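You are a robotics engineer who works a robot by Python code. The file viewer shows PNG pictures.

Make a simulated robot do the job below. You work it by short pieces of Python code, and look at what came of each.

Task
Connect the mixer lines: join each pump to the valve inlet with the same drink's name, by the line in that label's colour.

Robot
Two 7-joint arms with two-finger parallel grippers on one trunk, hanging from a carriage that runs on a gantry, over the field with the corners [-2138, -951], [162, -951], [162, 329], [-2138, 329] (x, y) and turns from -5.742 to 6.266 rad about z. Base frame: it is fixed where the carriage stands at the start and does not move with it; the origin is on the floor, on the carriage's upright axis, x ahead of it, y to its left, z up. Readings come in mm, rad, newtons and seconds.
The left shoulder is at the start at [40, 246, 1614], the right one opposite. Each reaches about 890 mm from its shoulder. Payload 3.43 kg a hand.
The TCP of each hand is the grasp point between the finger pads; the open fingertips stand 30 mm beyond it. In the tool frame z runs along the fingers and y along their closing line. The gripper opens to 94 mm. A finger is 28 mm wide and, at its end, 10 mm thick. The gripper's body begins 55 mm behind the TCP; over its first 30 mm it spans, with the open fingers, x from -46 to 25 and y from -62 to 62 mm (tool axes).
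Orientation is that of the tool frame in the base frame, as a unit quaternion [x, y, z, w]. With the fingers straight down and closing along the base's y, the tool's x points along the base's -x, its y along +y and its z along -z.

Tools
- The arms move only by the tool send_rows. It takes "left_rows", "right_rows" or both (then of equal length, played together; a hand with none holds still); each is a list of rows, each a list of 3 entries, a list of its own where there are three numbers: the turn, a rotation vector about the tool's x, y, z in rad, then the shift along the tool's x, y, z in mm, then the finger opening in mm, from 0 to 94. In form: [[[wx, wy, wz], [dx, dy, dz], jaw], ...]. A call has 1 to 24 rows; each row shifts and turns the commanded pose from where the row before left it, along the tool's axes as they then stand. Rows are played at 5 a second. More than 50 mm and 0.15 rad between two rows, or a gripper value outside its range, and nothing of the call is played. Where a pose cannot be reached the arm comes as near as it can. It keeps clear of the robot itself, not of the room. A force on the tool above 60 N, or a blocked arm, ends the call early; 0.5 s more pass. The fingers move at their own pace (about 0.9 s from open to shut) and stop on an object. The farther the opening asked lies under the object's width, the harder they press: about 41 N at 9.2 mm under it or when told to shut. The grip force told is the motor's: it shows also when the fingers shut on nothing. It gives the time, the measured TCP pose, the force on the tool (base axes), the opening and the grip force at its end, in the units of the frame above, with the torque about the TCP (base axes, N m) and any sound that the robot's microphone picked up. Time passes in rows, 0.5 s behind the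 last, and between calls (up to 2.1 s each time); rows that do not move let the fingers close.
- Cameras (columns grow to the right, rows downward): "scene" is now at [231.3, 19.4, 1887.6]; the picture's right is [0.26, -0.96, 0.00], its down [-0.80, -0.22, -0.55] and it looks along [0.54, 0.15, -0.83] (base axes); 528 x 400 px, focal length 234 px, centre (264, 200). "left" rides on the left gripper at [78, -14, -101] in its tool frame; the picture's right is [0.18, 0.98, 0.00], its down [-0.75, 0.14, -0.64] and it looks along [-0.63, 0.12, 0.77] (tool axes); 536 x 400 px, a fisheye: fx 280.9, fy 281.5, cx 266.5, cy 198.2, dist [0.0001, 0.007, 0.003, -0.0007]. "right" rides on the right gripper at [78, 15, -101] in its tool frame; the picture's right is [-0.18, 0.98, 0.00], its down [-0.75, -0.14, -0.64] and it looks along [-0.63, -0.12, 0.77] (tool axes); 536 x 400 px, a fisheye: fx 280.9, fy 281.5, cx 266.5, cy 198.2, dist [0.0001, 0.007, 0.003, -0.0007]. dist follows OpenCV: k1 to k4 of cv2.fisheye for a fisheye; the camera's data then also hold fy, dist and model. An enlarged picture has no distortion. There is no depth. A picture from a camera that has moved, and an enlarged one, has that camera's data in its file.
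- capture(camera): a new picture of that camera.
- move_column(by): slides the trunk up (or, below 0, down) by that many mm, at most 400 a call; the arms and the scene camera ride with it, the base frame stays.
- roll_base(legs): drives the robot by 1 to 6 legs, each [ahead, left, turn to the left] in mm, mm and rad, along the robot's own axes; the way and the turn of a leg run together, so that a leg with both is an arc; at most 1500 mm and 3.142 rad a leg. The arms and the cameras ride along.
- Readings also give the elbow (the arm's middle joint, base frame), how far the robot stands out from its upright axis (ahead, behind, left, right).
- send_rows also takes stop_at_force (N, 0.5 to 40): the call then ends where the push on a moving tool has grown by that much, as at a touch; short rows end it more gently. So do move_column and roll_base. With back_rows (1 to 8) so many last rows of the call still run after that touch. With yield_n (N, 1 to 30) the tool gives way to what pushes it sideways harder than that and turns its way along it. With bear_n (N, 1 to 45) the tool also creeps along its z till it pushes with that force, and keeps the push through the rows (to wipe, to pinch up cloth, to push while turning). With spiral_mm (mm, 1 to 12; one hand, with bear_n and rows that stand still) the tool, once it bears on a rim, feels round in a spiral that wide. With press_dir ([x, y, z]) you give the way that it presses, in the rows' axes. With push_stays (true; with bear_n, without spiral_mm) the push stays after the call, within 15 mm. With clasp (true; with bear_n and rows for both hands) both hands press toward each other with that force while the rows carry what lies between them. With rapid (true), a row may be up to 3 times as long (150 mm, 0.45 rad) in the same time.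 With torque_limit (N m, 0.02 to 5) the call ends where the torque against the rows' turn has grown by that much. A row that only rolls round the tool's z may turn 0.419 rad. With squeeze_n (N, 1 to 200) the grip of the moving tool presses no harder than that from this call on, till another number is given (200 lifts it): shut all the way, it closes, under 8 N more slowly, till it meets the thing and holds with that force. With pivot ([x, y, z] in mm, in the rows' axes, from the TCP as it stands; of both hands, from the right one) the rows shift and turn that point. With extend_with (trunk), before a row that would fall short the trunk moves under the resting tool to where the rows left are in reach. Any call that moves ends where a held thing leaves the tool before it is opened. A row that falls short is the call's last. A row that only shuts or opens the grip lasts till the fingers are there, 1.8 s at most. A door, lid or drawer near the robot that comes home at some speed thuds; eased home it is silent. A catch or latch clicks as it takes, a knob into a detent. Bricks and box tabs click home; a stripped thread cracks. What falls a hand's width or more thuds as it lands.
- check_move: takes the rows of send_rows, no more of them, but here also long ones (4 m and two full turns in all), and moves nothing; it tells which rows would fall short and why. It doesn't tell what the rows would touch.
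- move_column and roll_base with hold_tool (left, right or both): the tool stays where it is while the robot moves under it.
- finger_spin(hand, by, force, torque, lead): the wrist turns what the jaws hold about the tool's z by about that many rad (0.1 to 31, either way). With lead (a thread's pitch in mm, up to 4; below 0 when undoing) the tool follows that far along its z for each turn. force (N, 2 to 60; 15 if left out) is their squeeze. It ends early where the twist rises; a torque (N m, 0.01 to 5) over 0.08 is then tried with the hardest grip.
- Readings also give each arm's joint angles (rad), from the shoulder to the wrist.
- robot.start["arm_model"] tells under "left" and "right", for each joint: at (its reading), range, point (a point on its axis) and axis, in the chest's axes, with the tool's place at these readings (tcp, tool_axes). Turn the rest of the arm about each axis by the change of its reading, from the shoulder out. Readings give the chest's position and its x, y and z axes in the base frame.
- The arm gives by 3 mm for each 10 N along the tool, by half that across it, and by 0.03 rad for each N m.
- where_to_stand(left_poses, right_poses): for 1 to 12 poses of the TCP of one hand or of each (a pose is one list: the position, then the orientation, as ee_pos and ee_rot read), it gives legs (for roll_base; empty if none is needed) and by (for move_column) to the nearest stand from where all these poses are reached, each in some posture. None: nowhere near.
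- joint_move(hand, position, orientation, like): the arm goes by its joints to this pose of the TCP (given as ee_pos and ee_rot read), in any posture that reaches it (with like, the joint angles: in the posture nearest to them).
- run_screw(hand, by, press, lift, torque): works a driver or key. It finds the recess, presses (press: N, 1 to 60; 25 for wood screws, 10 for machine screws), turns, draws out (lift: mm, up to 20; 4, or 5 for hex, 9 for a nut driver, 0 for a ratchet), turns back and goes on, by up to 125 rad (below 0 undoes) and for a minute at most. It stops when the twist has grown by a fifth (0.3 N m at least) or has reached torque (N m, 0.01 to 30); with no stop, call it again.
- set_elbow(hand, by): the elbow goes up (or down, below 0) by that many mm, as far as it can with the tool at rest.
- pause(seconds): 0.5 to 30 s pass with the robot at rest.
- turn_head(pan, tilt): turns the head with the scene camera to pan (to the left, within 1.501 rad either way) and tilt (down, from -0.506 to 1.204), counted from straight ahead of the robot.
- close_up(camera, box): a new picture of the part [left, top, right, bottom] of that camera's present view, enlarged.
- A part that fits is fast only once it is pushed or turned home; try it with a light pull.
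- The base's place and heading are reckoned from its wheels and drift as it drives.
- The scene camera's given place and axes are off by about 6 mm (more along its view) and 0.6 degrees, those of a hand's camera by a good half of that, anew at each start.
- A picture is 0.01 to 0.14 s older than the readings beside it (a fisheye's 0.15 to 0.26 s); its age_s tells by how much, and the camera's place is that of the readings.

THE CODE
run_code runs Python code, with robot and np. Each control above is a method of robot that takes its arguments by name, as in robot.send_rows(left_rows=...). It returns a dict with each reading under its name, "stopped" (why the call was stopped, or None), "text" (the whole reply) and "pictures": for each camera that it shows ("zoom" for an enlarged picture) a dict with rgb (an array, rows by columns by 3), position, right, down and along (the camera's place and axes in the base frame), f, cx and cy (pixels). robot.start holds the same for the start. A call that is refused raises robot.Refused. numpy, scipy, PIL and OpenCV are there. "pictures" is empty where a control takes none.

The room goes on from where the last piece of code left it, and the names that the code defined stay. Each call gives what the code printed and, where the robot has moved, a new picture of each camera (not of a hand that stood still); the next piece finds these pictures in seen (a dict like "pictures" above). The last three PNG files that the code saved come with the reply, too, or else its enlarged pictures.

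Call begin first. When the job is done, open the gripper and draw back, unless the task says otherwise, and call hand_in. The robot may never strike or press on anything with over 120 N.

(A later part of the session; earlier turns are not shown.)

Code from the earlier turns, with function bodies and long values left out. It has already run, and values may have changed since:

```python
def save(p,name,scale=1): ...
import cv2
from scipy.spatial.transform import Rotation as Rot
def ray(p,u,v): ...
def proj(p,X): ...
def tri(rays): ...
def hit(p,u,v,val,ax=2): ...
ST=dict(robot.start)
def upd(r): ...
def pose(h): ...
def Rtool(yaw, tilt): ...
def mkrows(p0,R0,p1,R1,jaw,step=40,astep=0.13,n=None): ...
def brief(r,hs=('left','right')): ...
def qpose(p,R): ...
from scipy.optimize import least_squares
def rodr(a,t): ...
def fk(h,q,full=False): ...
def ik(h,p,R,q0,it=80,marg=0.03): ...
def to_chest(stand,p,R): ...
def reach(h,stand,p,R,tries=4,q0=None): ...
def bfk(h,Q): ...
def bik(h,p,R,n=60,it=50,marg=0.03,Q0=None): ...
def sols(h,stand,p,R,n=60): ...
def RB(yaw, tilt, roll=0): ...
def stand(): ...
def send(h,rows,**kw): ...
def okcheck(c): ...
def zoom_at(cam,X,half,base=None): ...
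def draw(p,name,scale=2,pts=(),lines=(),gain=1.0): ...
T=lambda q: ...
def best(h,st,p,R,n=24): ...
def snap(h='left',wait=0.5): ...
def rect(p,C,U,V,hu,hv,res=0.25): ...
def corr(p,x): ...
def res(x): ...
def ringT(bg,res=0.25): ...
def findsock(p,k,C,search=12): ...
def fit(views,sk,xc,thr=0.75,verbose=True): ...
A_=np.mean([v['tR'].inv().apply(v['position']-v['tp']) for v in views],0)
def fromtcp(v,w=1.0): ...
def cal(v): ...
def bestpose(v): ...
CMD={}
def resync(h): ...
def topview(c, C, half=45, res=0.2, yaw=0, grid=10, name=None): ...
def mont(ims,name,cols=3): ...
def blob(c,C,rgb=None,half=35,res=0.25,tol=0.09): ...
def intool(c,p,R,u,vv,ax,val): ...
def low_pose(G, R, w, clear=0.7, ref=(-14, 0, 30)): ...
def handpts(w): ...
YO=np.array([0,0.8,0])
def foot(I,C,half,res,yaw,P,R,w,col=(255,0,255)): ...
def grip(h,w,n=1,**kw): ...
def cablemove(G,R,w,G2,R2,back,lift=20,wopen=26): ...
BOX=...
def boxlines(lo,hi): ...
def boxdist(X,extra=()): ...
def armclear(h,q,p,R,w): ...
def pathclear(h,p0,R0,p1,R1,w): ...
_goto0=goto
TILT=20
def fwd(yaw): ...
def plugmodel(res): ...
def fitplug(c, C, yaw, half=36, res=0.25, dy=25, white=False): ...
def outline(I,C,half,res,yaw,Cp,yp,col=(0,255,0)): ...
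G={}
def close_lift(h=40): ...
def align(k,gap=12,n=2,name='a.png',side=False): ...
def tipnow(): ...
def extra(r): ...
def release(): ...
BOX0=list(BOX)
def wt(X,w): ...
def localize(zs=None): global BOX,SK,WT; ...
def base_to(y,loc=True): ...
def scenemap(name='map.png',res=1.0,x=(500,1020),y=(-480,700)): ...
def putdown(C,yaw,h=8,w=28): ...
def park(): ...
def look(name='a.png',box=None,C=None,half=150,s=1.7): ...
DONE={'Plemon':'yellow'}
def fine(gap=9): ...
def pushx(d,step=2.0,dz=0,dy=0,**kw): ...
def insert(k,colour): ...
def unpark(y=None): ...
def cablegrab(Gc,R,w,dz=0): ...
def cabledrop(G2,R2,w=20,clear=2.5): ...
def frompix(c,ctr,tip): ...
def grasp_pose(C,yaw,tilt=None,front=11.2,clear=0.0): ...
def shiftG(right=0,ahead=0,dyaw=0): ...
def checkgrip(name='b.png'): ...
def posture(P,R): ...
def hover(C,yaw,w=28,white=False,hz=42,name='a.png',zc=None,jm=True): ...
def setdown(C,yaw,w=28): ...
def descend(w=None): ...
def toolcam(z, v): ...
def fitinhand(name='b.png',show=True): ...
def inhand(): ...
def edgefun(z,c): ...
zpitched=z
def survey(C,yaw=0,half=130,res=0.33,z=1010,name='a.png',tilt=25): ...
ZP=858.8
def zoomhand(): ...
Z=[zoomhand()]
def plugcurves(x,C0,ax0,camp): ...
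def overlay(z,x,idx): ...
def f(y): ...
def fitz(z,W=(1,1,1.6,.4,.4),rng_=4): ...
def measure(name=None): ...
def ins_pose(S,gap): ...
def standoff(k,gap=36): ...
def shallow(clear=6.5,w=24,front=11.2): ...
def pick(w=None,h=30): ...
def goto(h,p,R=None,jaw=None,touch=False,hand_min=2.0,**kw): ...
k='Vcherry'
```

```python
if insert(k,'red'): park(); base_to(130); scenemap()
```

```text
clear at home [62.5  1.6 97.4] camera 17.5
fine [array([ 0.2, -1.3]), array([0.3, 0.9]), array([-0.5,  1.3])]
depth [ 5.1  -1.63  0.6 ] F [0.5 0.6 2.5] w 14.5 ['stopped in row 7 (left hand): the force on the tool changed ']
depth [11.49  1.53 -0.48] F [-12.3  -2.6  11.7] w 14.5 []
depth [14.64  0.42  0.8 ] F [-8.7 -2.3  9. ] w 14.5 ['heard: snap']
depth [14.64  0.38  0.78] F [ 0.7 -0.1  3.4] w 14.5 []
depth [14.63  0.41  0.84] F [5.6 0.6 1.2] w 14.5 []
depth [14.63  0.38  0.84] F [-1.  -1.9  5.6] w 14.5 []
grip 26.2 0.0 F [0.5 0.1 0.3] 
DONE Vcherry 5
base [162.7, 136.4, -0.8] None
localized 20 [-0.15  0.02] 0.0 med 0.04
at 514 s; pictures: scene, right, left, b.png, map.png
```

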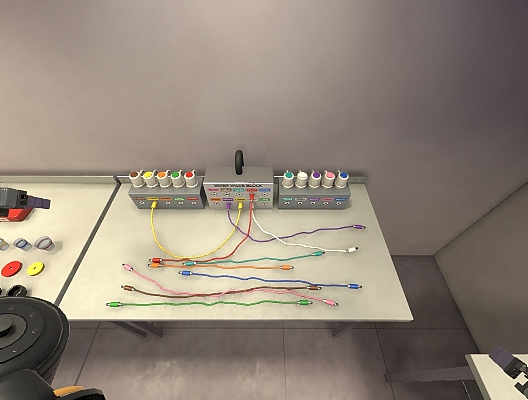

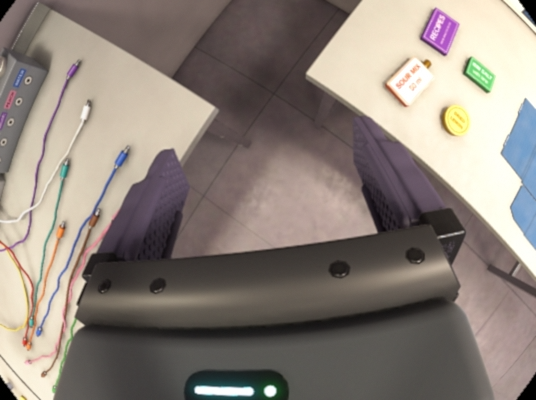

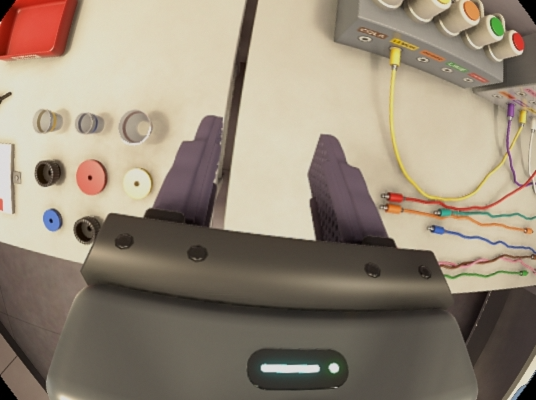

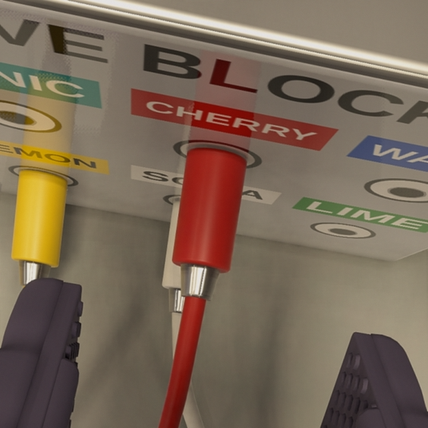

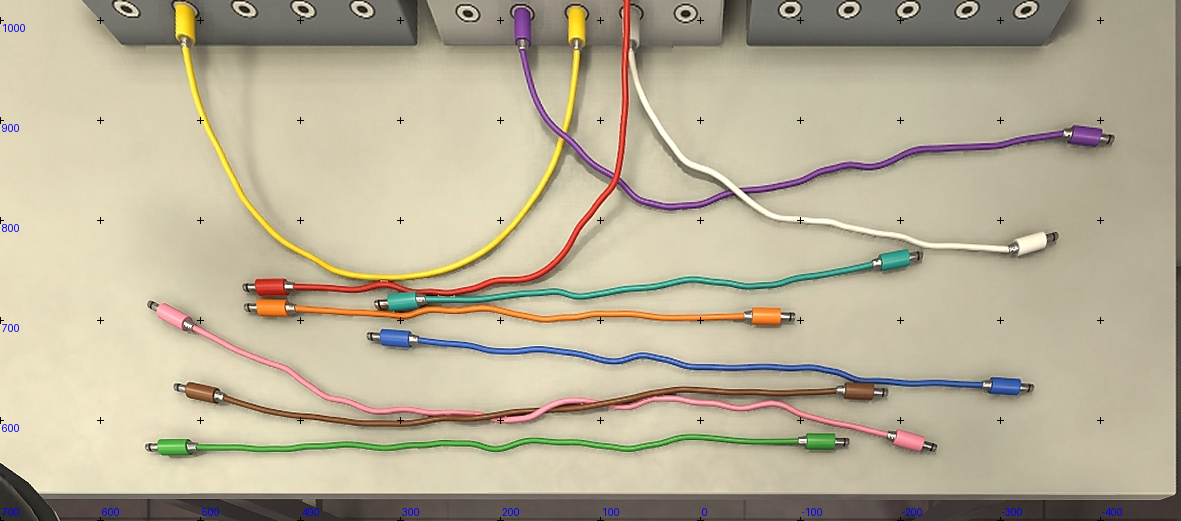

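```python
def cablehover(Gc,R,w,name='a.png',jm=True,z=855):
    P=low_pose(Gc,R,w)-R.apply(YO); p0=CMD['left'][0]
    if jm:
        if p0[2]<1040: goto('left',[min(p0[0],880),p0[1],1060],quiet=True)
        posture(np.array([min(P[0],840),P[1],1060]),R)
    f=R.apply([1,0,0]); f[2]=0; f/=np.linalg.norm(f)
    goto('left',P+[0,0,50]-12*f,R,jaw=56,quiet=True,squeeze_n=200)
    v1=snap(); C=[Gc[0],Gc[1],z]
    foot(topview(cal(v1),C,half=60,res=0.25),C,60,0.25,0,P,R,w).save(name)
R=RB(88,25); cablehover([708,368],R,16)
```

```text
Traceback (most recent call last):
  File "code90", line 11, in <module>
    R=RB(88,25); cablehover([708,368],R,16)
                 ~~~~~~~~~~^^^^^^^^^^^^^^^^
  File "code90", line 6, in cablehover
    posture(np.array([min(P[0],840),P[1],1060]),R)
    ~~~~~~~^^^^^^^^^^^^^^^^^^^^^^^^^^^^^^^^^^^^^^^
  File "code68", line 5, in posture
    like=Q[min(c)[1]]
           ~~~^^^
ValueError: min() iterable argument is empty
at 514 s; pictures: none, as the robot has not moved
```

```python
for by in (136,250,320):
  for zz in (1000,884):
    Q,m,El=sols('left',(159,by,-0.8,1425),[708,368,zz],R,n=100); print(by,zz,len(Q))
    seen_=[]
    for q,mm in zip(Q,m):
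        if all(np.abs(q-s).max()>0.9 for s in seen_): seen_.append(q); print('    ',q,round(mm,2))
```

```text
136 1000 61
     [ 1.54 -0.07  2.19  2.    0.62 -0.06  2.11] 0.34
     [-0.97  1.78  0.21  1.94 -1.22 -0.28  1.29] 0.18
     [-0.44  0.38  0.46  2.02  0.32 -1.95 -1.47] 0.06
     [ 1.07  1.51 -1.68  1.91 -1.42 -0.39  1.23] 0.05
     [-0.2   0.09  0.83  2.   -0.62 -1.98 -1.03] 0.03
136 884 48
     [ 1.11  1.27 -2.06  1.63 -1.05 -0.37  1.19] 0.41
     [-0.39  0.3   0.4   1.72  0.2  -1.65 -1.33] 0.36
     [-0.25  0.23  0.69  1.64 -1.03 -1.68 -0.44] 0.32
     [ 1.24 -0.05  2.26  1.7   0.58 -0.11  2.37] 0.31
     [-0.32  0.43  0.12  1.61  1.16 -1.7  -2.04] 0.31
     [ 0.4   1.29 -1.15  1.6  -1.23 -0.53  1.05] 0.24
     [ 0.39 -0.19  1.12  1.56  1.39 -0.71  2.97] 0.03
250 1000 33
     [ 1.73 -0.2   2.42  1.97  0.41  0.15  2.26] 0.15
     [ 1.7   1.1  -2.39  1.87 -1.32 -0.17  1.53] 0.14
250 884 53
     [ 1.29  0.97 -2.22  1.57 -1.12 -0.24  1.44] 0.34
     [-0.22  0.32  0.19  1.68 -0.04 -1.77 -0.94] 0.24
     [-0.12  0.53 -0.25  1.57  1.12 -1.85 -1.7 ] 0.15
     [-0.06  0.16  0.53  1.57 -1.13 -1.86 -0.21] 0.15
     [ 1.29 -0.27  2.23  1.65  0.62  0.05  2.59] 0.13
     [ 0.69  1.04 -1.31  1.49 -1.44 -0.54  1.25] 0.03
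320 1000 37
     [ 1.65  0.91 -2.32  1.78 -1.33 -0.06  1.62] 0.14
     [ 1.76 -0.3   2.47  1.88  0.42  0.27  2.4 ] 0.09
320 884 55
     [ 1.33  0.78 -2.25  1.47 -1.15 -0.13  1.53] 0.32
     [-0.08  0.31  0.05  1.6  -0.07 -1.82 -0.81] 0.19
     [ 1.42 -0.27  2.42  1.58  0.46  0.23  2.59] 0.13
     [ 0.03  0.5  -0.39  1.5   1.01 -1.9  -1.52] 0.11
     [ 0.04  0.14  0.38  1.49 -1.04 -1.9  -0.16] 0.11
at 514 s; pictures: none, as the robot has not moved
```

```python
def ready():
    q=ST['left_joint angles']
    if q[0]>0.2 and q[1]<1.45: return
    p0=CMD['left'][0]
    if p0[2]<1040: goto('left',[min(p0[0],880),p0[1],1060],quiet=True)
    posture(np.array([820,stand()[1]-10,1080.]),RB(0,TILT))
def over(P,R):
    ready(); p0=CMD['left'][0]
    if np.linalg.norm((P-p0)[:2])>80:
        if p0[2]<1010 and p0[0]>800: goto('left',[min(p0[0],870),p0[1],1030],quiet=True)
        elif p0[2]<960: goto('left',[p0[0],p0[1],970],quiet=True)
        goto('left',[min(P[0],860),P[1],1020 if P[0]>790 else 965],R,quiet=True)
def cablehover(Gc,R,w,name='a.png',z=855):
    P=low_pose(Gc,R,w)-R.apply(YO); over(P,R)
    f=R.apply([1,0,0]); f[2]=0; f/=np.linalg.norm(f)
    goto('left',P+[0,0,50]-12*f,R,jaw=56,quiet=True,squeeze_n=200)
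    v1=snap(); C=[Gc[0],Gc[1],z]; print(ST['left_joint angles'])
    foot(topview(cal(v1),C,half=60,res=0.25),C,60,0.25,0,P,R,w).save(name)
def hover(C,yaw,w=28,white=False,hz=42,name='a.png',zc=None,jm=None):
    P,R=grasp_pose(C,yaw); over(P,R)
    goto('left',P+[0,0,hz]-fwd(yaw)*12,R,jaw=56,quiet=True,squeeze_n=200)
    v=snap(); c=cal(v); Cp,yp,s=fitplug(c,[C[0],C[1],zc or ZP],yaw,white=white); P,R=grasp_pose(Cp,yp)
    print('plug',Cp,round(yp,1),'score',round(s,2),ST['left_joint angles']); G.update(C=Cp,yaw=yp,w=w,view=c)
    I=topview(c,Cp,half=50,res=0.22,yaw=yp); outline(I,Cp,50,0.22,yp,Cp,yp); foot(I,Cp,50,0.22,yp,P,R,w); I.save(name)
base_to(290); R=RB(88,25); cablehover([708,368],R,16)
```

```text
base [161.2, 291.2, -0.802] None
localized 21 [-0.23  0.1 ] 0.0 med 0.07
posture [1.148, 1.236, -1.356, 1.791, -1.328, -0.508, -0.271]
[1.356, 0.932, -2.101, 1.627, -1.314, -0.206, 1.513]
at 524 s; pictures: scene, right, left, a.png
```

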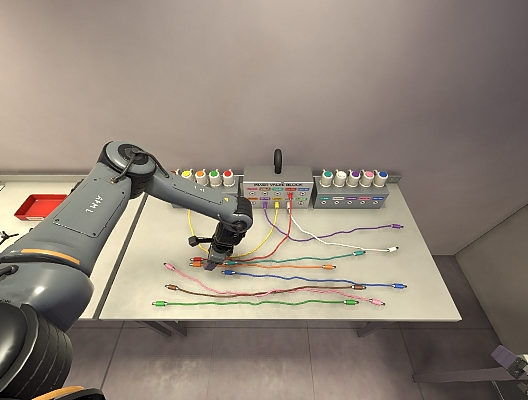

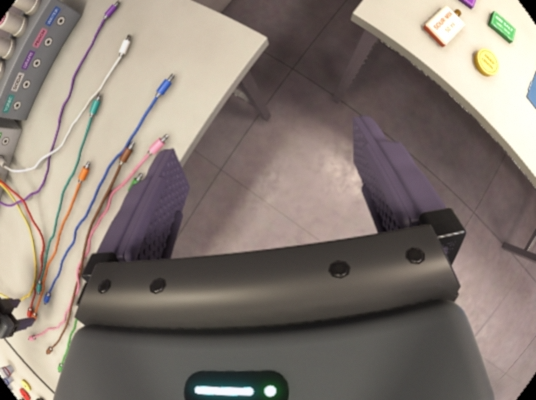

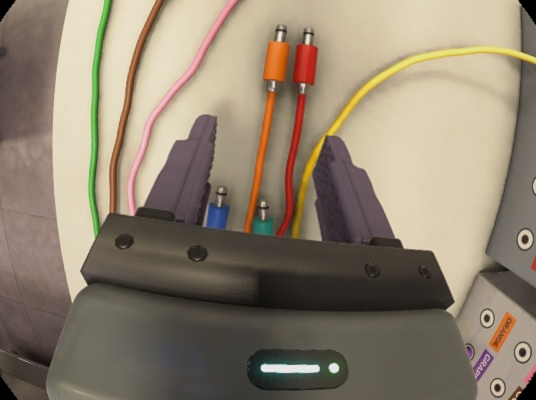

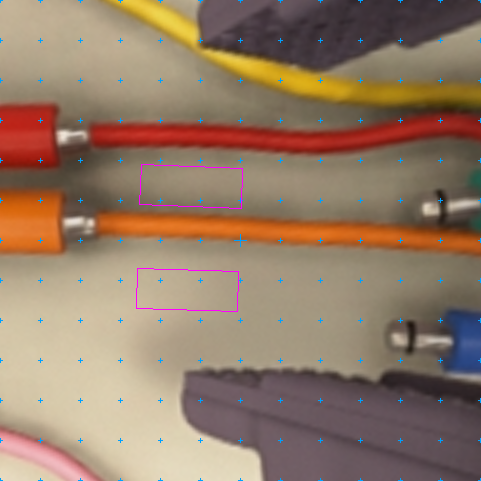

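```python
def cableslide(Gc,R,w,G2,R2,lift=3):
    P=low_pose(Gc,R,w)-R.apply(YO)
    grip('left',w,n=2,squeeze_n=200); goto('left',P+[0,0,22],R,quiet=True)
    goto('left',P,R,step=6,stop_at_force=4,touch=True)
    r=grip('left',0,squeeze_n=20)
    if r['left_gripper_width']<2: grip('left',w,squeeze_n=200); goto('left',P+[0,0,40],R); raise RuntimeError('missed')
    P2=low_pose(G2,R2,w)-R2.apply(YO); goto('left',P+[0,0,lift],R,quiet=True); goto('left',P2+[0,0,lift],R2,step=10,astep=0.06,quiet=True)
    grip('left',w,n=3,squeeze_n=200); goto('left',P2+[0,0,50],R2,quiet=True)
cableslide([710.5,368],R,16,[698,368],RB(96,25))
hover([733,431],90,w=24)
```

```text
grip 16.7 0.0 F [-0.4  0.1 -0.4] 
left at [710.5 367.4 884.3] err [ 0.8  -0.64  0.19] ang 0.33 F [-0.1  0.5  0.2] w 16.7
grip 4.8 31.6 F [-0.2  0.  -0.9] 
grip 16.1 0.1 F [ 0.7 -0.6 -0.4] 
plug [729.4 427.4 858.8] 90.7 score 8.02 [1.326, 1.103, -2.096, 1.62, -1.176, -0.232, 1.356]
at 533 s; pictures: scene, left, a.png
```

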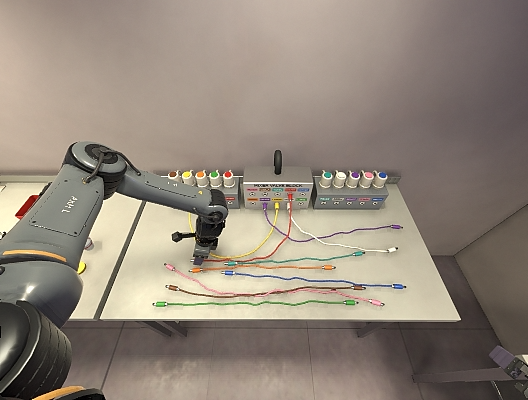

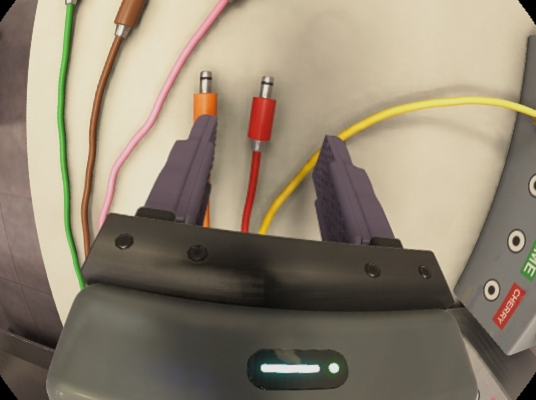

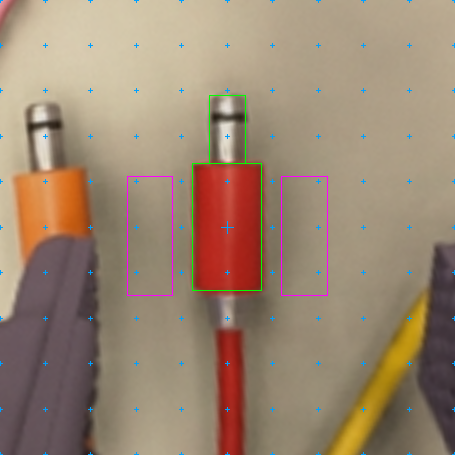

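```python
pick(26); k='Pcherry'
goto('left',[750,400,975],RB(80,TILT),step=25,quiet=True)
goto('left',[840,345,970],RB(40,TILT),step=25,quiet=True)
goto('left',[885,322,935],RB(5,TILT),step=25,quiet=True)
standoff(k); look('b.png',C=[830,200,900],s=1.4,half=130)
```

```text
grip 25.9 0.1 F [ 0.4 -0.8  0.4] 
STOPPED stopped in row 3 (left hand): the force on the tool changed by as much as was asked; the commanded pose now lies on the row's line, as far along as the tool got
at grasp: err [0.19 1.3  0.12] F [-0.4  1.   1.8]
grip 14.3 41.8 F [0.1 0.  1. ] 
along 0.6 side 0.2 pitch 2.4 yaw -0.8 score 13.43
socket seen: dx,dy [0.13 0.69] score 0.92
along 0.6 side 0.2 pitch 2.3 yaw -0.7 score 13.11
tilt 17.5
at 546 s; pictures: scene, left, c.png, b.png
```

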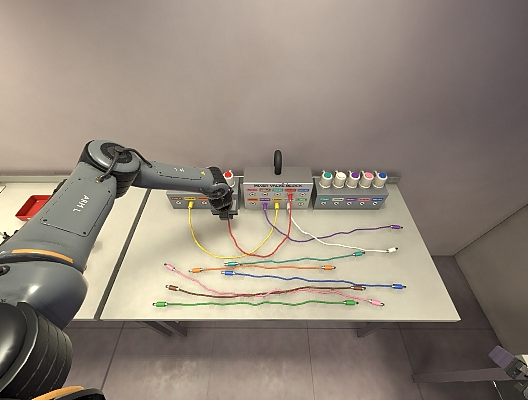

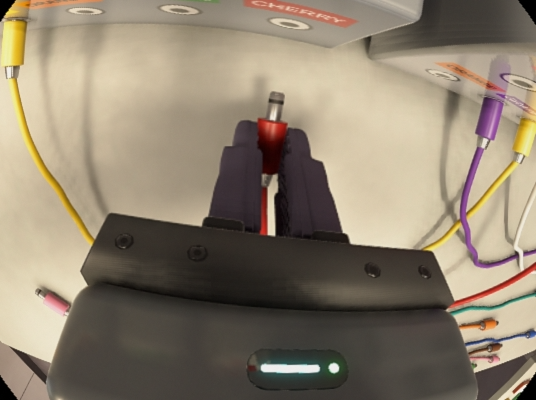

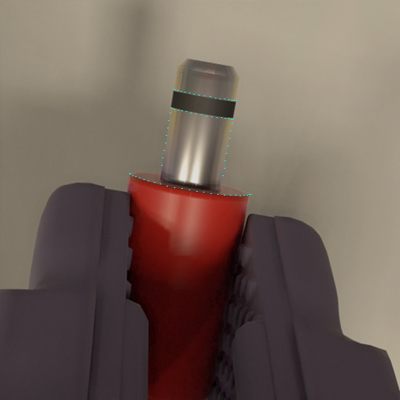

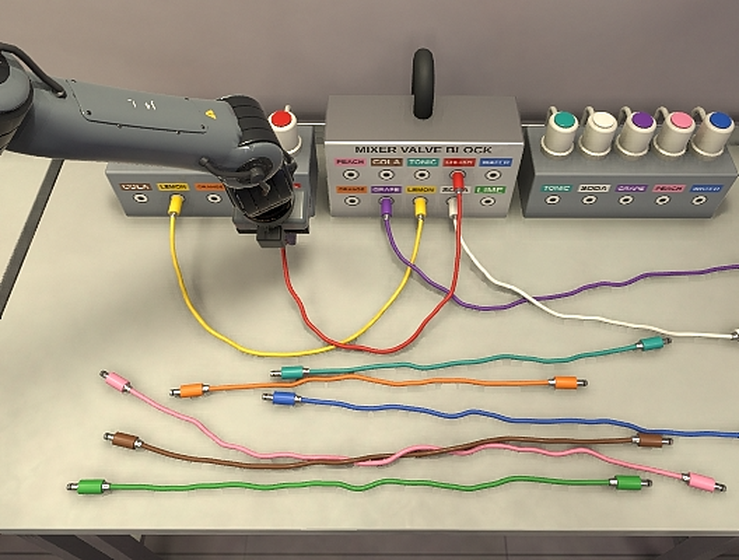

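```python
def insert(k,colour):
    P,R=ins_pose(G['S'],-15); cl=armclear('left',np.array(ST['left_joint angles']),P,R,15); H=P+R.apply(handpts(27)); cc=boxdist(H[-6:]).min(); print('clear at home',np.round(cl,1),'camera',cc.round(1))
    if cc<3 or cl[0]<5: print('TOO TIGHT'); return False
    p0,R0=CMD['left']; c=robot.check_move(left_rows=mkrows(p0,R0,P+[6,0,0],R,0,step=10))
    if not okcheck(c): print(c['text']); return False
    fine()
    r=pushx(18,stop_at_force=7); snapd=r['snap']
    if r['depth']<3.5: print('NOT IN'); return False
    return seat(k,colour,r)
def cmddepth(): return (CMD['left'][0]+CMD['left'][1].apply(G['tip'])-G['S'])[0]
def seat(k,colour,r):
    snapd=r['snap']
    for it in range(4):
        if snapd: break
        F=np.array(r['left_contact_force'])
        r=pushx(max(1,15+3.5-cmddepth()+it*1.3),step=1,dy=float(np.clip(0.15*F[1],-.7,.7)),dz=float(np.clip(0.15*(F[2]+0.35*F[0]),-1,1)),stop_at_force=22); snapd=r['snap']
    if not snapd: print('NO SNAP'); return False
    d0=r['depth']
    if r['left_contact_force'][0]>-4: r=pushx(2,step=1); d0=r['depth']
    r=pushx(r['left_contact_force'][0]*0.39-2.6,step=1)
    ok=r['left_contact_force'][0]>2 and r['depth']>d0-1.3
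    for it in range(2):
        if ok: break
        r=pushx(-1.2,step=1); ok=r['left_contact_force'][0]>2 and r['depth']>d0-1.5
    if not ok: print('PULL TEST DOUBTFUL'); return False
    pushx(max(0.5,r['left_contact_force'][0]*0.33),step=1); release(); DONE[k]=colour
    v=snap(); z=zoom_at('left',G['S']-[15,0,0],70,v); save(z,'c.png',0.7); print('DONE',k,len(DONE)); return True
if insert(k,'red'): park(); base_to(0); scenemap()
```

```text
clear at home [46.7  1.7 41. ] camera 6.2
fine [array([-0. , -0.4])]
depth [ 3.32 -0.07  1.05] F [0.2 0.1 2.4] w 14.3 ['stopped in row 8 (left hand): the force on the tool changed ']
NOT IN
at 550 s; pictures: scene, left
```

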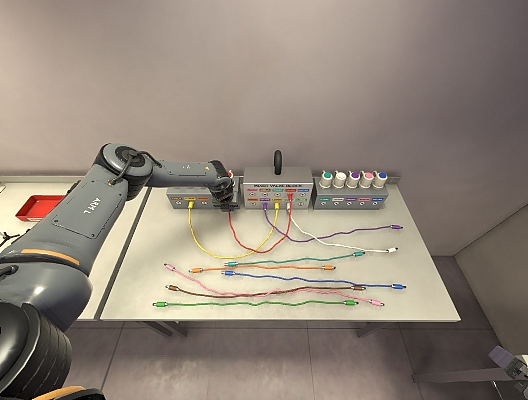

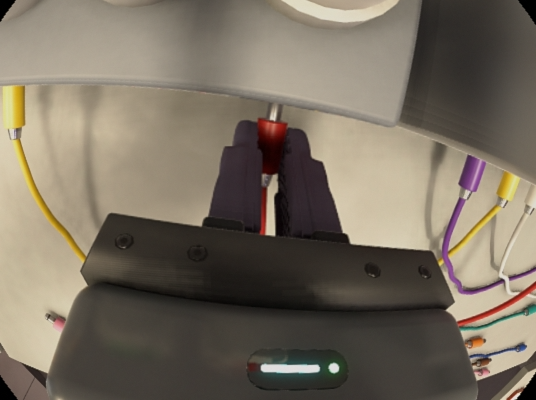

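```python
r=pushx(0.01,dz=0.6,step=1)
r=pushx(6,step=1.5,stop_at_force=8)
if r['depth']>5.5 and seat(k,'red',r): park(); base_to(0); scenemap()
```

```text
depth [ 2.87 -0.38  1.08] F [-0.5 -0.6 -0.6] w 14.3 []
depth [ 8.02 -0.91  0.74] F [-2.5 -0.4  0.6] w 14.3 []
depth [13.17  0.41  0.99] F [-8.7 -0.1  6.4] w 14.3 ['heard: snap']
depth [13.13  0.39  1.04] F [ 4.1 -0.3 -2.4] w 14.3 []
depth [13.27  0.25  1.28] F [-0.3 -0.3  2.1] w 14.3 []
grip 27.3 0.0 F [-1.   0.4 -0.3] 
DONE Pcherry 6
base [154.4, 5.2, -0.805] None
localized 22 [ 0.01 -0.24] -0.01 med 0.08
at 566 s; pictures: scene, right, left, c.png, map.png
```

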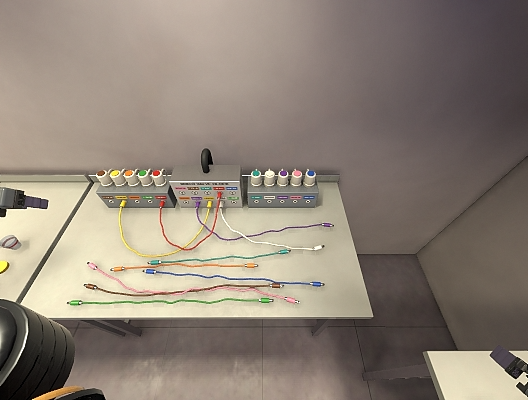

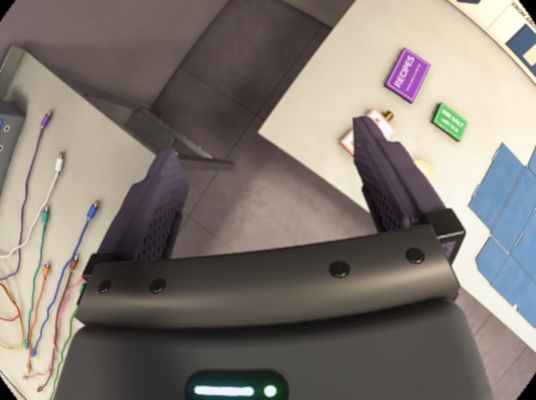

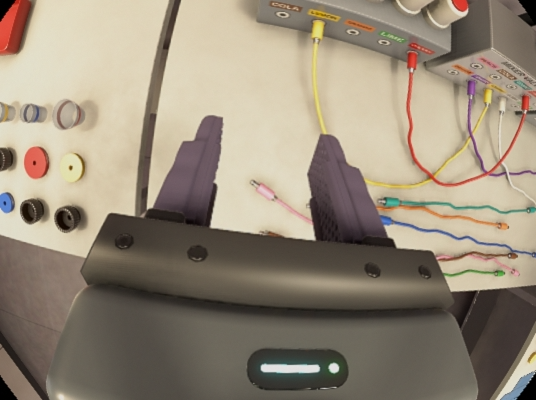

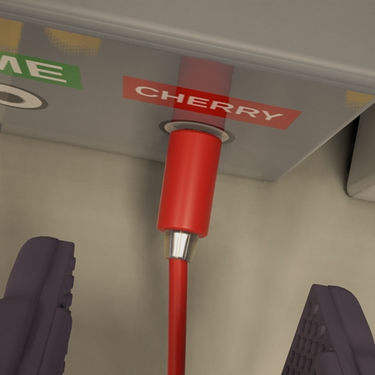

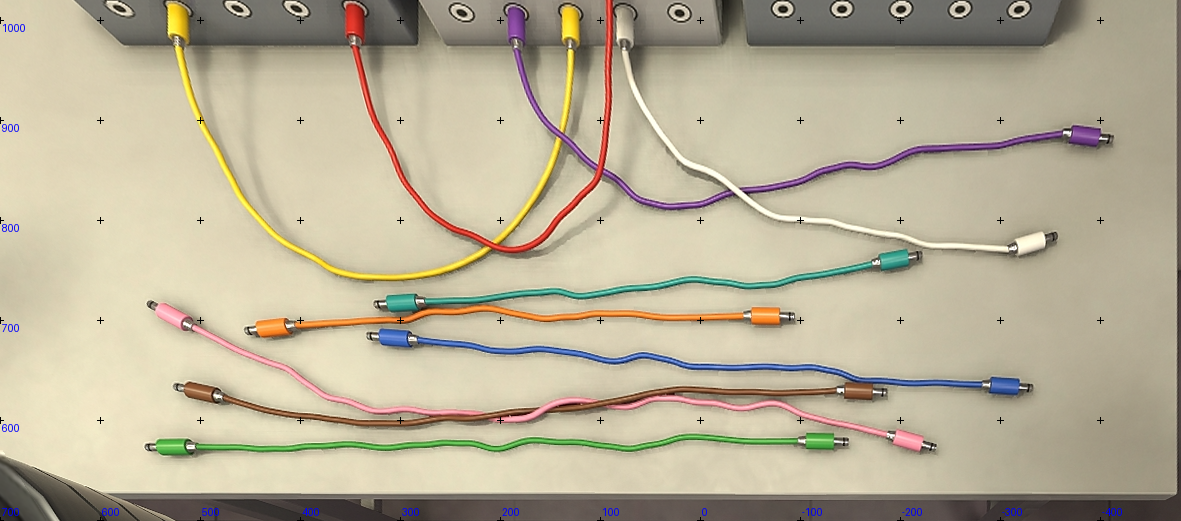

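```python
base_to(-260); hover([762,-196],-80,w=24)
```

```text
base [154.6, -254.9, -0.803] None
localized 22 [ 0.42 -0.57] 0.01 med 0.12
posture [1.189, 1.25, -1.384, 1.796, -1.33, -0.489, -0.279]
plug [ 759.16 -193.05  858.8 ] -79.8 score 4.33 [0.796, 1.473, -1.599, 1.714, -0.459, -0.028, -2.023]
at 577 s; pictures: scene, right, left, a.png
```

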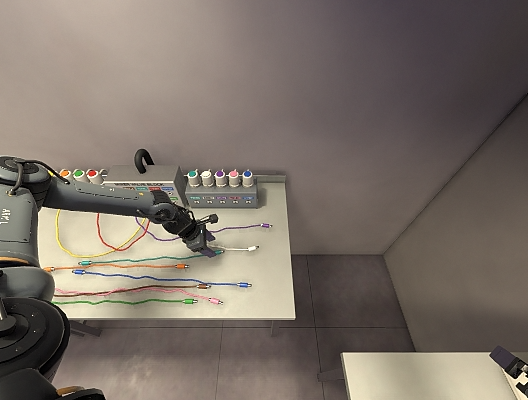

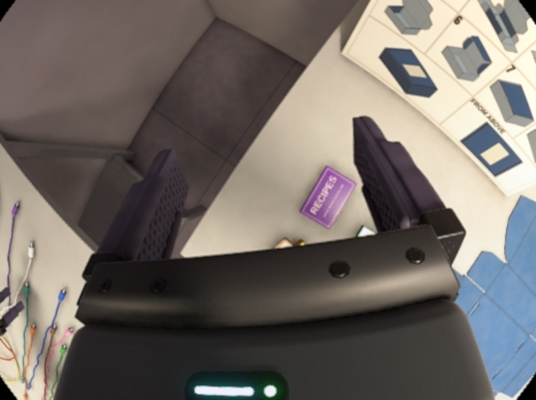

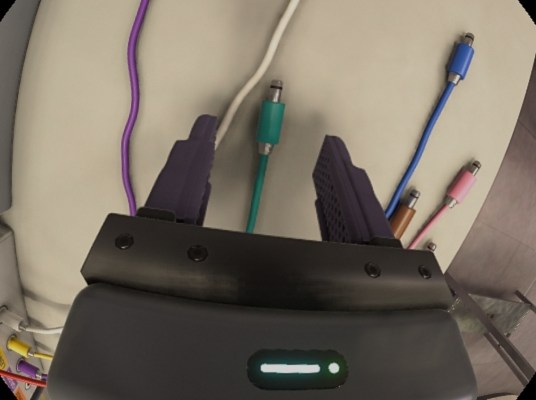

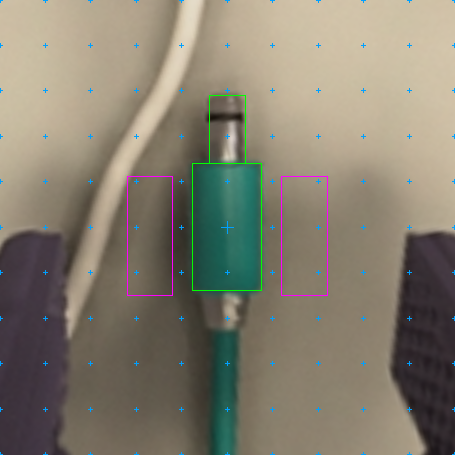

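```python
pick(24,h=5)
setdown([735,-350],-95,w=26)
hover([778,-334],-72,w=24,white=True)
```

```text
grip 24.4 0.0 F [ 0.4 -0.3 -0.5] 
at grasp: err [ 0.81  0.27 -0.38] F [-0.6  0.2  1.3]
grip 14.5 40.5 F [0.3 0.1 0.7] 
grip 26.0 0.0 F [-0.2  0.  -0.4] 
plug [ 774.93 -328.69  858.8 ] -75.4 score 7.45 [0.953, 1.18, -1.569, 1.604, -0.648, -0.188, -1.747]
at 591 s; pictures: scene, left, a.png
```

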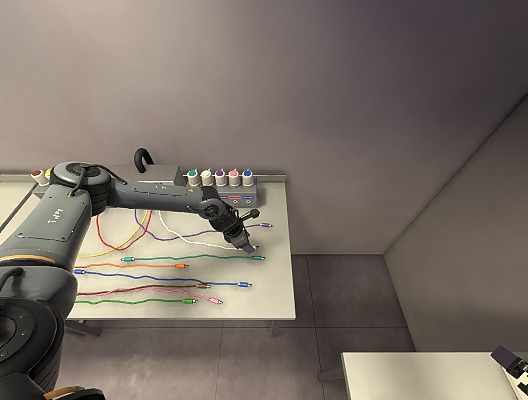

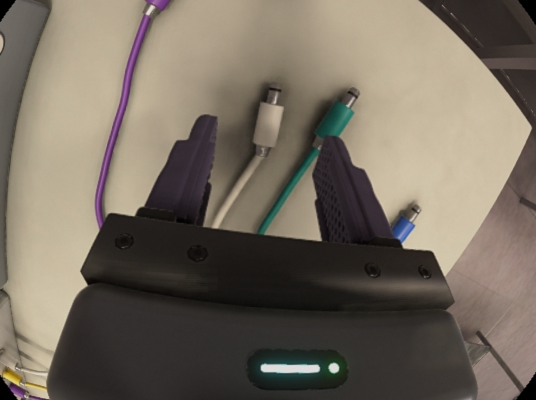

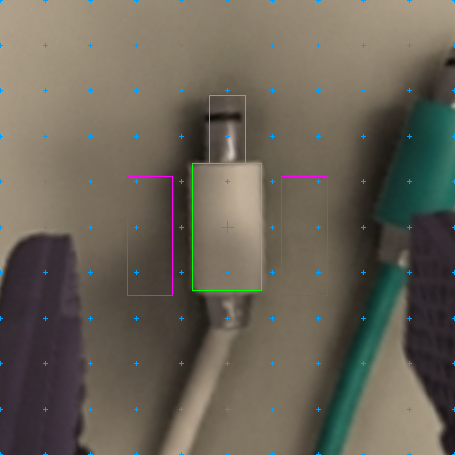

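```python
def fine(gap=9):
    S=G['S']+[0,0,0.45]; P,R0=ins_pose(S,gap); goto('left',P,R0,step=12,quiet=True); E=[]
    for it in range(3):
        v=snap(); p,R=bestpose(v); e=S-[gap,0,0]-(p+R.apply(G['tip'])); E.append(e[1:].round(1))
        if it==2 or (abs(e[1])<0.6 and abs(e[2])<0.6): break
        goto('left',CMD['left'][0]+(0.6 if it==0 else 0.45)*e,CMD['left'][1]*Rot.from_rotvec(0.5*(R.inv()*R0).as_rotvec()),K=0,quiet=True)
    print('fine',E)
def insert(k,colour):
    P,R=ins_pose(G['S'],-15); cl=armclear('left',np.array(ST['left_joint angles']),P,R,15); H=P+R.apply(handpts(27)); cc=boxdist(H[-6:]).min(); print('clear at home',np.round(cl,1),'camera',cc.round(1))
    if cc<3 or cl[0]<5: print('TOO TIGHT'); return False
    p0,R0=CMD['left']; c=robot.check_move(left_rows=mkrows(p0,R0,P+[6,0,0],R,0,step=10))
    if not okcheck(c): print(c['text']); return False
    fine()
    r=pushx(18,stop_at_force=7)
    if 2.2<r['depth']<5.5:
        F=r['left_contact_force']; r=pushx(6,step=1.5,dy=float(np.clip(0.2*F[1],-.6,.6)),dz=float(np.clip(0.2*F[2],-.7,.7)),stop_at_force=9)
    if r['depth']<5.5: print('NOT IN'); return False
    return seat(k,colour,r)
def seat(k,colour,r):
    snapd=r['snap']
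    for it in range(4):
        if snapd: break
        F=np.array(r['left_contact_force'])
        r=pushx(max(1,15+4-cmddepth()+it*1.3),step=1,dy=float(np.clip(0.15*F[1],-.7,.7)),dz=float(np.clip(0.15*(F[2]+0.35*F[0]),-1,1)),stop_at_force=22); snapd=r['snap']
    if not snapd: print('NO SNAP'); return False
    if r['left_contact_force'][0]>-10: r=pushx(1.5,step=1,stop_at_force=12)
    d0=r['depth']
    r=pushx(r['left_contact_force'][0]*0.39-2.4,step=1)
    ok=r['left_contact_force'][0]>2 and r['depth']>d0-1.3
    for it in range(2):
        if ok: break
        r=pushx(-1.2,step=1); ok=r['left_contact_force'][0]>2 and r['depth']>d0-1.5
    if not ok: print('PULL TEST DOUBTFUL'); return False
    pushx(max(0.5,r['left_contact_force'][0]*0.33),step=1); release(); DONE[k]=colour
    v=snap(); z=zoom_at('left',G['S']-[15,0,0],70,v); save(z,'c.png',0.7); print('DONE',k,len(DONE)); return True
pick(26); k='Psoda'
goto('left',[830,-260,960],RB(-55,TILT),step=25,quiet=True)
goto('left',[880,-160,945],RB(-15,TILT),step=25,quiet=True)
standoff(k); look('b.png',C=[830,-100,900],s=1.4,half=120)
```

```text
grip 26.1 0.1 F [-0.2 -0.1  0. ] 
at grasp: err [-0.57 -0.79 -0.16] F [ 0.1  0.6 -0.9]
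grip 14.2 40.6 F [-0.3  0.6 -0.3] 
STOPPED stopped in row 3 (left hand): the held thing left the tool; the commanded pose is now the measured one
Traceback (most recent call last):
  File "code99", line 38, in <module>
    goto('left',[830,-260,960],RB(-55,TILT),step=25,quiet=True)
    ~~~~^^^^^^^^^^^^^^^^^^^^^^^^^^^^^^^^^^^^^^^^^^^^^^^^^^^^^^^
  File "code88", line 7, in goto
    if not touch and (r.get('stopped') or F>6): raise RuntimeError('unexpected contact %.1f %s'%(F,r.get('stopped')))
                                                ^^^^^^^^^^^^^^^^^^^^^^^^^^^^^^^^^^^^^^^^^^^^^^^^^^^^^^^^^^^^^^^^^^^^^
RuntimeError: unexpected contact 0.1 stopped in row 3 (left hand): the held thing left the tool; the commanded pose is now the measured one
at 599 s; pictures: scene, left
```

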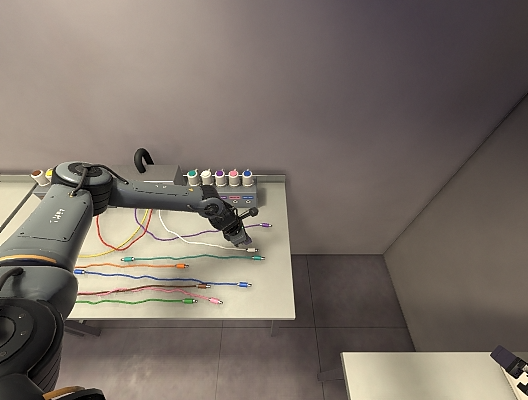

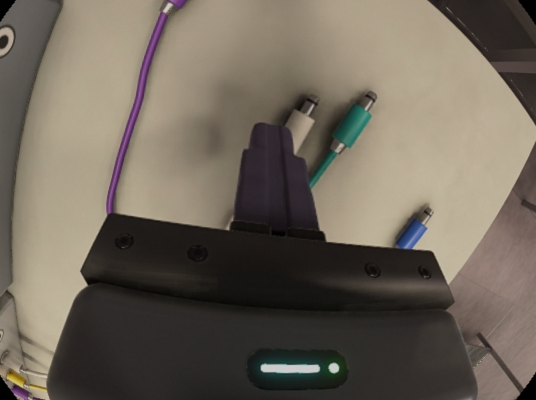

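```python
ims=[]
for v in (G['view'],G['vg'],G['vc']):
    ims.append(outline(topview(cal(v),G['C'],half=36,yaw=G['yaw']),G['C'],36,0.2,G['yaw'],G['C'],G['yaw']))
mont(ims,'a.png'); print(G['Ct0'],G['pg'],G['vc']['tp'],G['vg']['tp'],extra(ST))
print(pose('left')[0])
```

```text
[ 2.57  0.4  26.82] [ 772.02 -317.46  883.12] [ 771.4 -317.9  883.5] [ 771.4 -317.9  883.5] ["left joints allow a turn about the tool's z of: [1.396, -6.283]", 'stops so far: 1, the hardest at 77 N', 'stopped in row 3 (left hand): the held thing left the tool; the commanded pose is now the measured one']
[ 783.2 -305.1  922.6]
at 599 s; pictures: a.png
```

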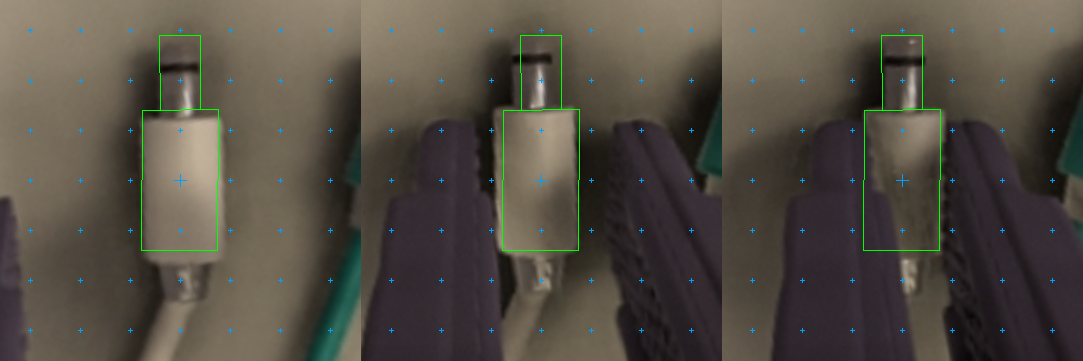

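```python
TILT=16
for i in (4,5):
    lo,hi=BOX0[i]; BOX0[i]=(lo,(hi[0],hi[1],1024))
grip('left',56,squeeze_n=200); c=cal(snap()); save(c,'b.png',1.0)
hover([770,-330],-85,w=24,white=True)
localize()
```

```text
grip 55.9 0.1 F [-0.2  0.6 -0.7] 
plug [ 768.08 -327.76  858.8 ] -91.7 score 6.5 [1.016, 1.141, -1.613, 1.548, -0.745, -0.113, -1.937]
localize: too few 2
at 602 s; pictures: scene, left, b.png, a.png
```

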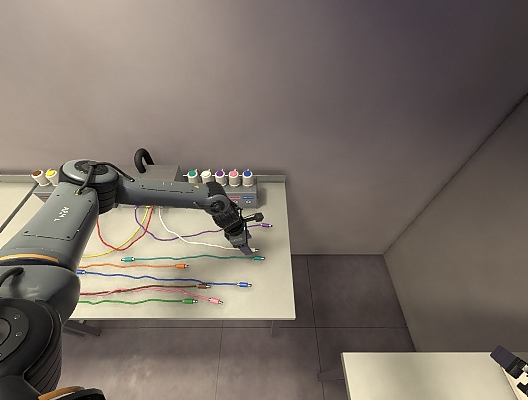

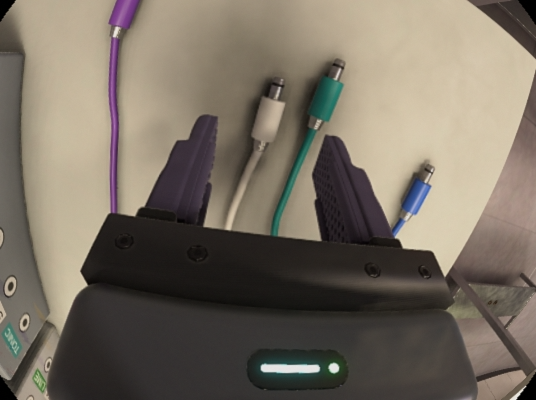

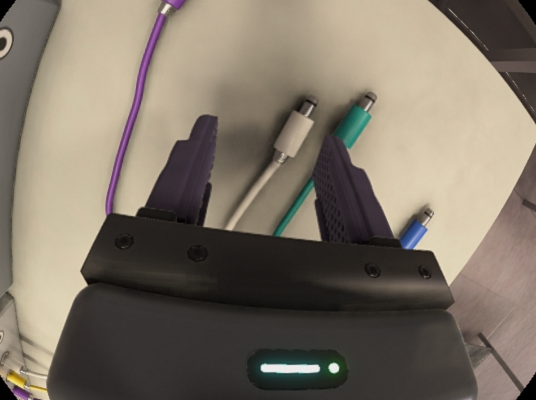

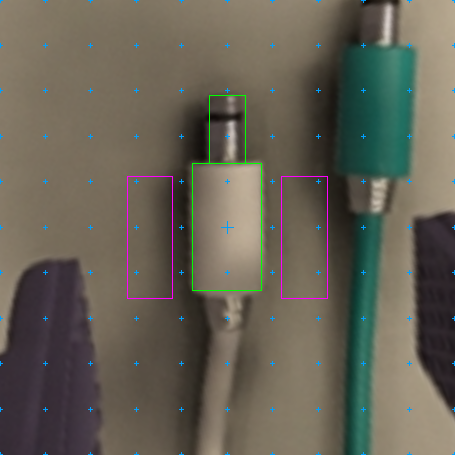

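```python
for i in (4,5):
    lo,hi=BOX[i]; BOX[i]=(lo,np.array([hi[0],hi[1],1024]))
def measure(name=None):
    z=zoomhand(); x=fitz(z); _,C,ax=plugcurves(x,G['Ct0'],G['ax0'],A_)
    G['Ct']=C; G['ax']=ax; G['tip']=C+29*ax; G['x']=x
    G['tilt']=float(np.clip(np.degrees(np.arctan2(ax[2],ax[0])),13,32)); G['ov']=overlay(z,x,range(5))
    if name: G['ov'].save(name)
pick(24,h=12); ims=[]
for i in range(3):
    measure(); ims.append(G['ov'].resize((400,400))); r=upd(robot.pause(seconds=2)); print(r['left_gripper_width'],r['left_grasp_force'])
mont(ims,'a.png'); print(G['Ct'])
```

```text
grip 23.7 0.1 F [0.1 0.5 0.3] 
STOPPED stopped in row 3 (left hand): the force on the tool changed by as much as was asked; the commanded pose now lies on the row's line, as far along as the tool got
at grasp: err [-1.02  0.92 -0.18] F [-0.2  1.2  0.7]
grip 14.5 40.9 F [ 0.2 -1.   0.5] 
along -1.4 side 0.3 pitch -5.1 yaw 0.7 score 11.17
14.5 40.7
along -1.4 side 0.3 pitch -5.1 yaw 0.8 score 11.06
14.4 41.5
along -1.3 side 0.4 pitch -5.0 yaw 0.7 score 11.08
14.4 40.6
[ 3.41  0.8  24.7 ]
at 615 s; pictures: scene, left, a.png
```

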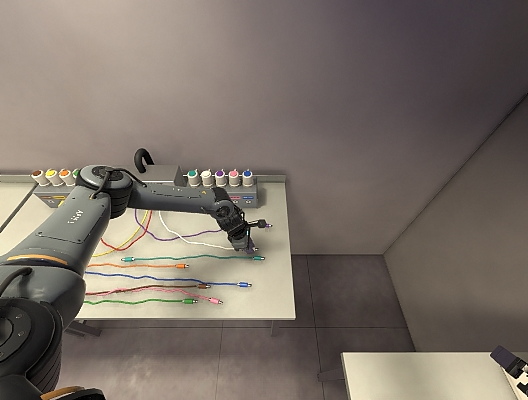

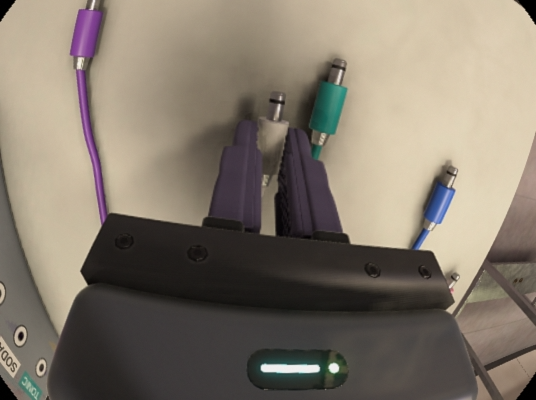

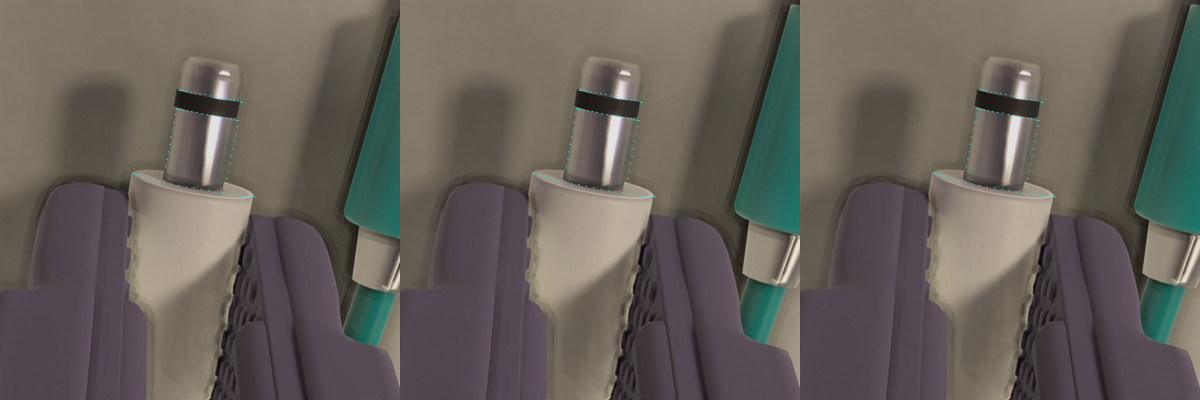

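```python
def oring(z,C0,ax0,verbose=True):
    c=toolcam(z,None); lat=np.array([0,1.,0]); res=0.05
    O=C0+23.75*ax0; d=c['position']-O; d/=np.linalg.norm(d); e1=ax0-d*(ax0@d); e1/=np.linalg.norm(e1); e2=np.cross(d,e1); e2*=np.sign(e2[1])
    im=rect(c,O,e2,-e1,7,9,res).astype(np.float32).mean(2); im=cv2.GaussianBlur(im,(0,0),1.0)
    L=np.log(im+8); us=np.arange(im.shape[1])*res-7; ss=9-np.arange(im.shape[0])*res
    prof=L[:,np.abs(us)<2].mean(1); k=int(2.1/res); box=np.convolve(prof,np.ones(k)/k,'same'); sur=(np.roll(box,k)+np.roll(box,-k))/2; sc=(sur-box); sc[:50]=0; sc[-50:]=0; j0=sc.argmax()
    band=L[j0-8:j0+9].mean(0); dark=band<np.median(band[np.abs(us)<2.5])+0.35; i0=np.argmin(np.abs(us)); a=b=i0
    while a>0 and dark[a-1]: a-=1
    while b<len(us)-1 and dark[b+1]: b+=1
    u0=(us[a]+us[b])/2; wd=us[b]-us[a]
    if not 7.4<wd<9.2: u0=0.3
    g=np.gradient(im,axis=0); U=[];S=[];Sg=[]
    for i in np.nonzero(np.abs(us-u0)<3.65)[0][::2]:
        for sg,lo,hi in((-1,j0-48,j0-2),(1,j0+2,j0+48)):
            col=sg*g[lo:hi,i]/np.sqrt(im[lo:hi,i]+8); j=col.argmax(); m=np.arange(max(0,j-4),min(len(col),j+5)); w=np.maximum(sg*g[lo+m,i],0)**2
            if w.sum()>0: U.append(us[i]); S.append(9-(lo+(m*w).sum()/w.sum())*res); Sg.append(sg)
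    U,S,Sg=map(np.array,(U,S,Sg)); H=np.sqrt(4.1**2-(U-u0)**2); A=np.c_[np.ones(len(U)),Sg,U-u0,H]
    s=least_squares(lambda x:A@x-S,np.linalg.lstsq(A,S,rcond=None)[0],loss='cauchy',f_scale=0.04); x=s.x
    view=-np.degrees(np.arcsin(np.clip(x[3],-1,1))); X=O+x[0]*e1+u0*e2; dd=c['position']-X; dd/=np.linalg.norm(dd); v0=np.degrees(np.arcsin(dd@ax0)); pit=view-v0
    up0=np.cross(ax0,lat); up0*=-np.sign(up0[2]); a=np.radians(pit); ax=ax0*np.cos(a)+up0*np.sin(a); dh=14*abs(np.sin(a))-8*(1-np.cos(a))
    t=((C0+dh*up0+23.75*ax-X)@up0)/(dd@up0); X=X+t*dd; C=X-23.75*ax
    if verbose: print('ring: pitch %.1f along %.1f side %.1f width %.1f thick %.2f resid %.3f'%(pit,(C-C0)@ax0,(C-C0)[1],wd,-2*x[1],np.median(np.abs(s.fun))))
    return C,ax,pit
a20=RB(0,20).inv().apply([1,0,0]); C20=np.array([2.6,0.4,27.0])
for z in (zpitched,Z[0],Z[1],Z[2]): oring(z,C20,a20)
for i in range(3): oring(zoomhand(),G['Ct0'],G['ax0'])
```

```text
ring: pitch 10.8 along -0.9 side -0.1 width 8.2 thick 2.04 resid 0.007
ring: pitch -5.8 along 1.9 side 0.9 width 8.0 thick 1.99 resid 0.005
ring: pitch -5.0 along 1.9 side 0.3 width 8.0 thick 1.99 resid 0.005
ring: pitch -5.0 along 1.9 side 0.3 width 7.9 thick 1.99 resid 0.006
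ring: pitch 0.3 along -1.1 side 0.3 width 5.2 thick 2.01 resid 0.006
ring: pitch 0.3 along -1.1 side 0.3 width 5.2 thick 2.01 resid 0.006
ring: pitch 0.3 along -1.1 side 0.3 width 5.2 thick 2.01 resid 0.007
at 615 s; pictures: 1179_zoom.png, 1180_zoom.png, 1181_zoom.png
```

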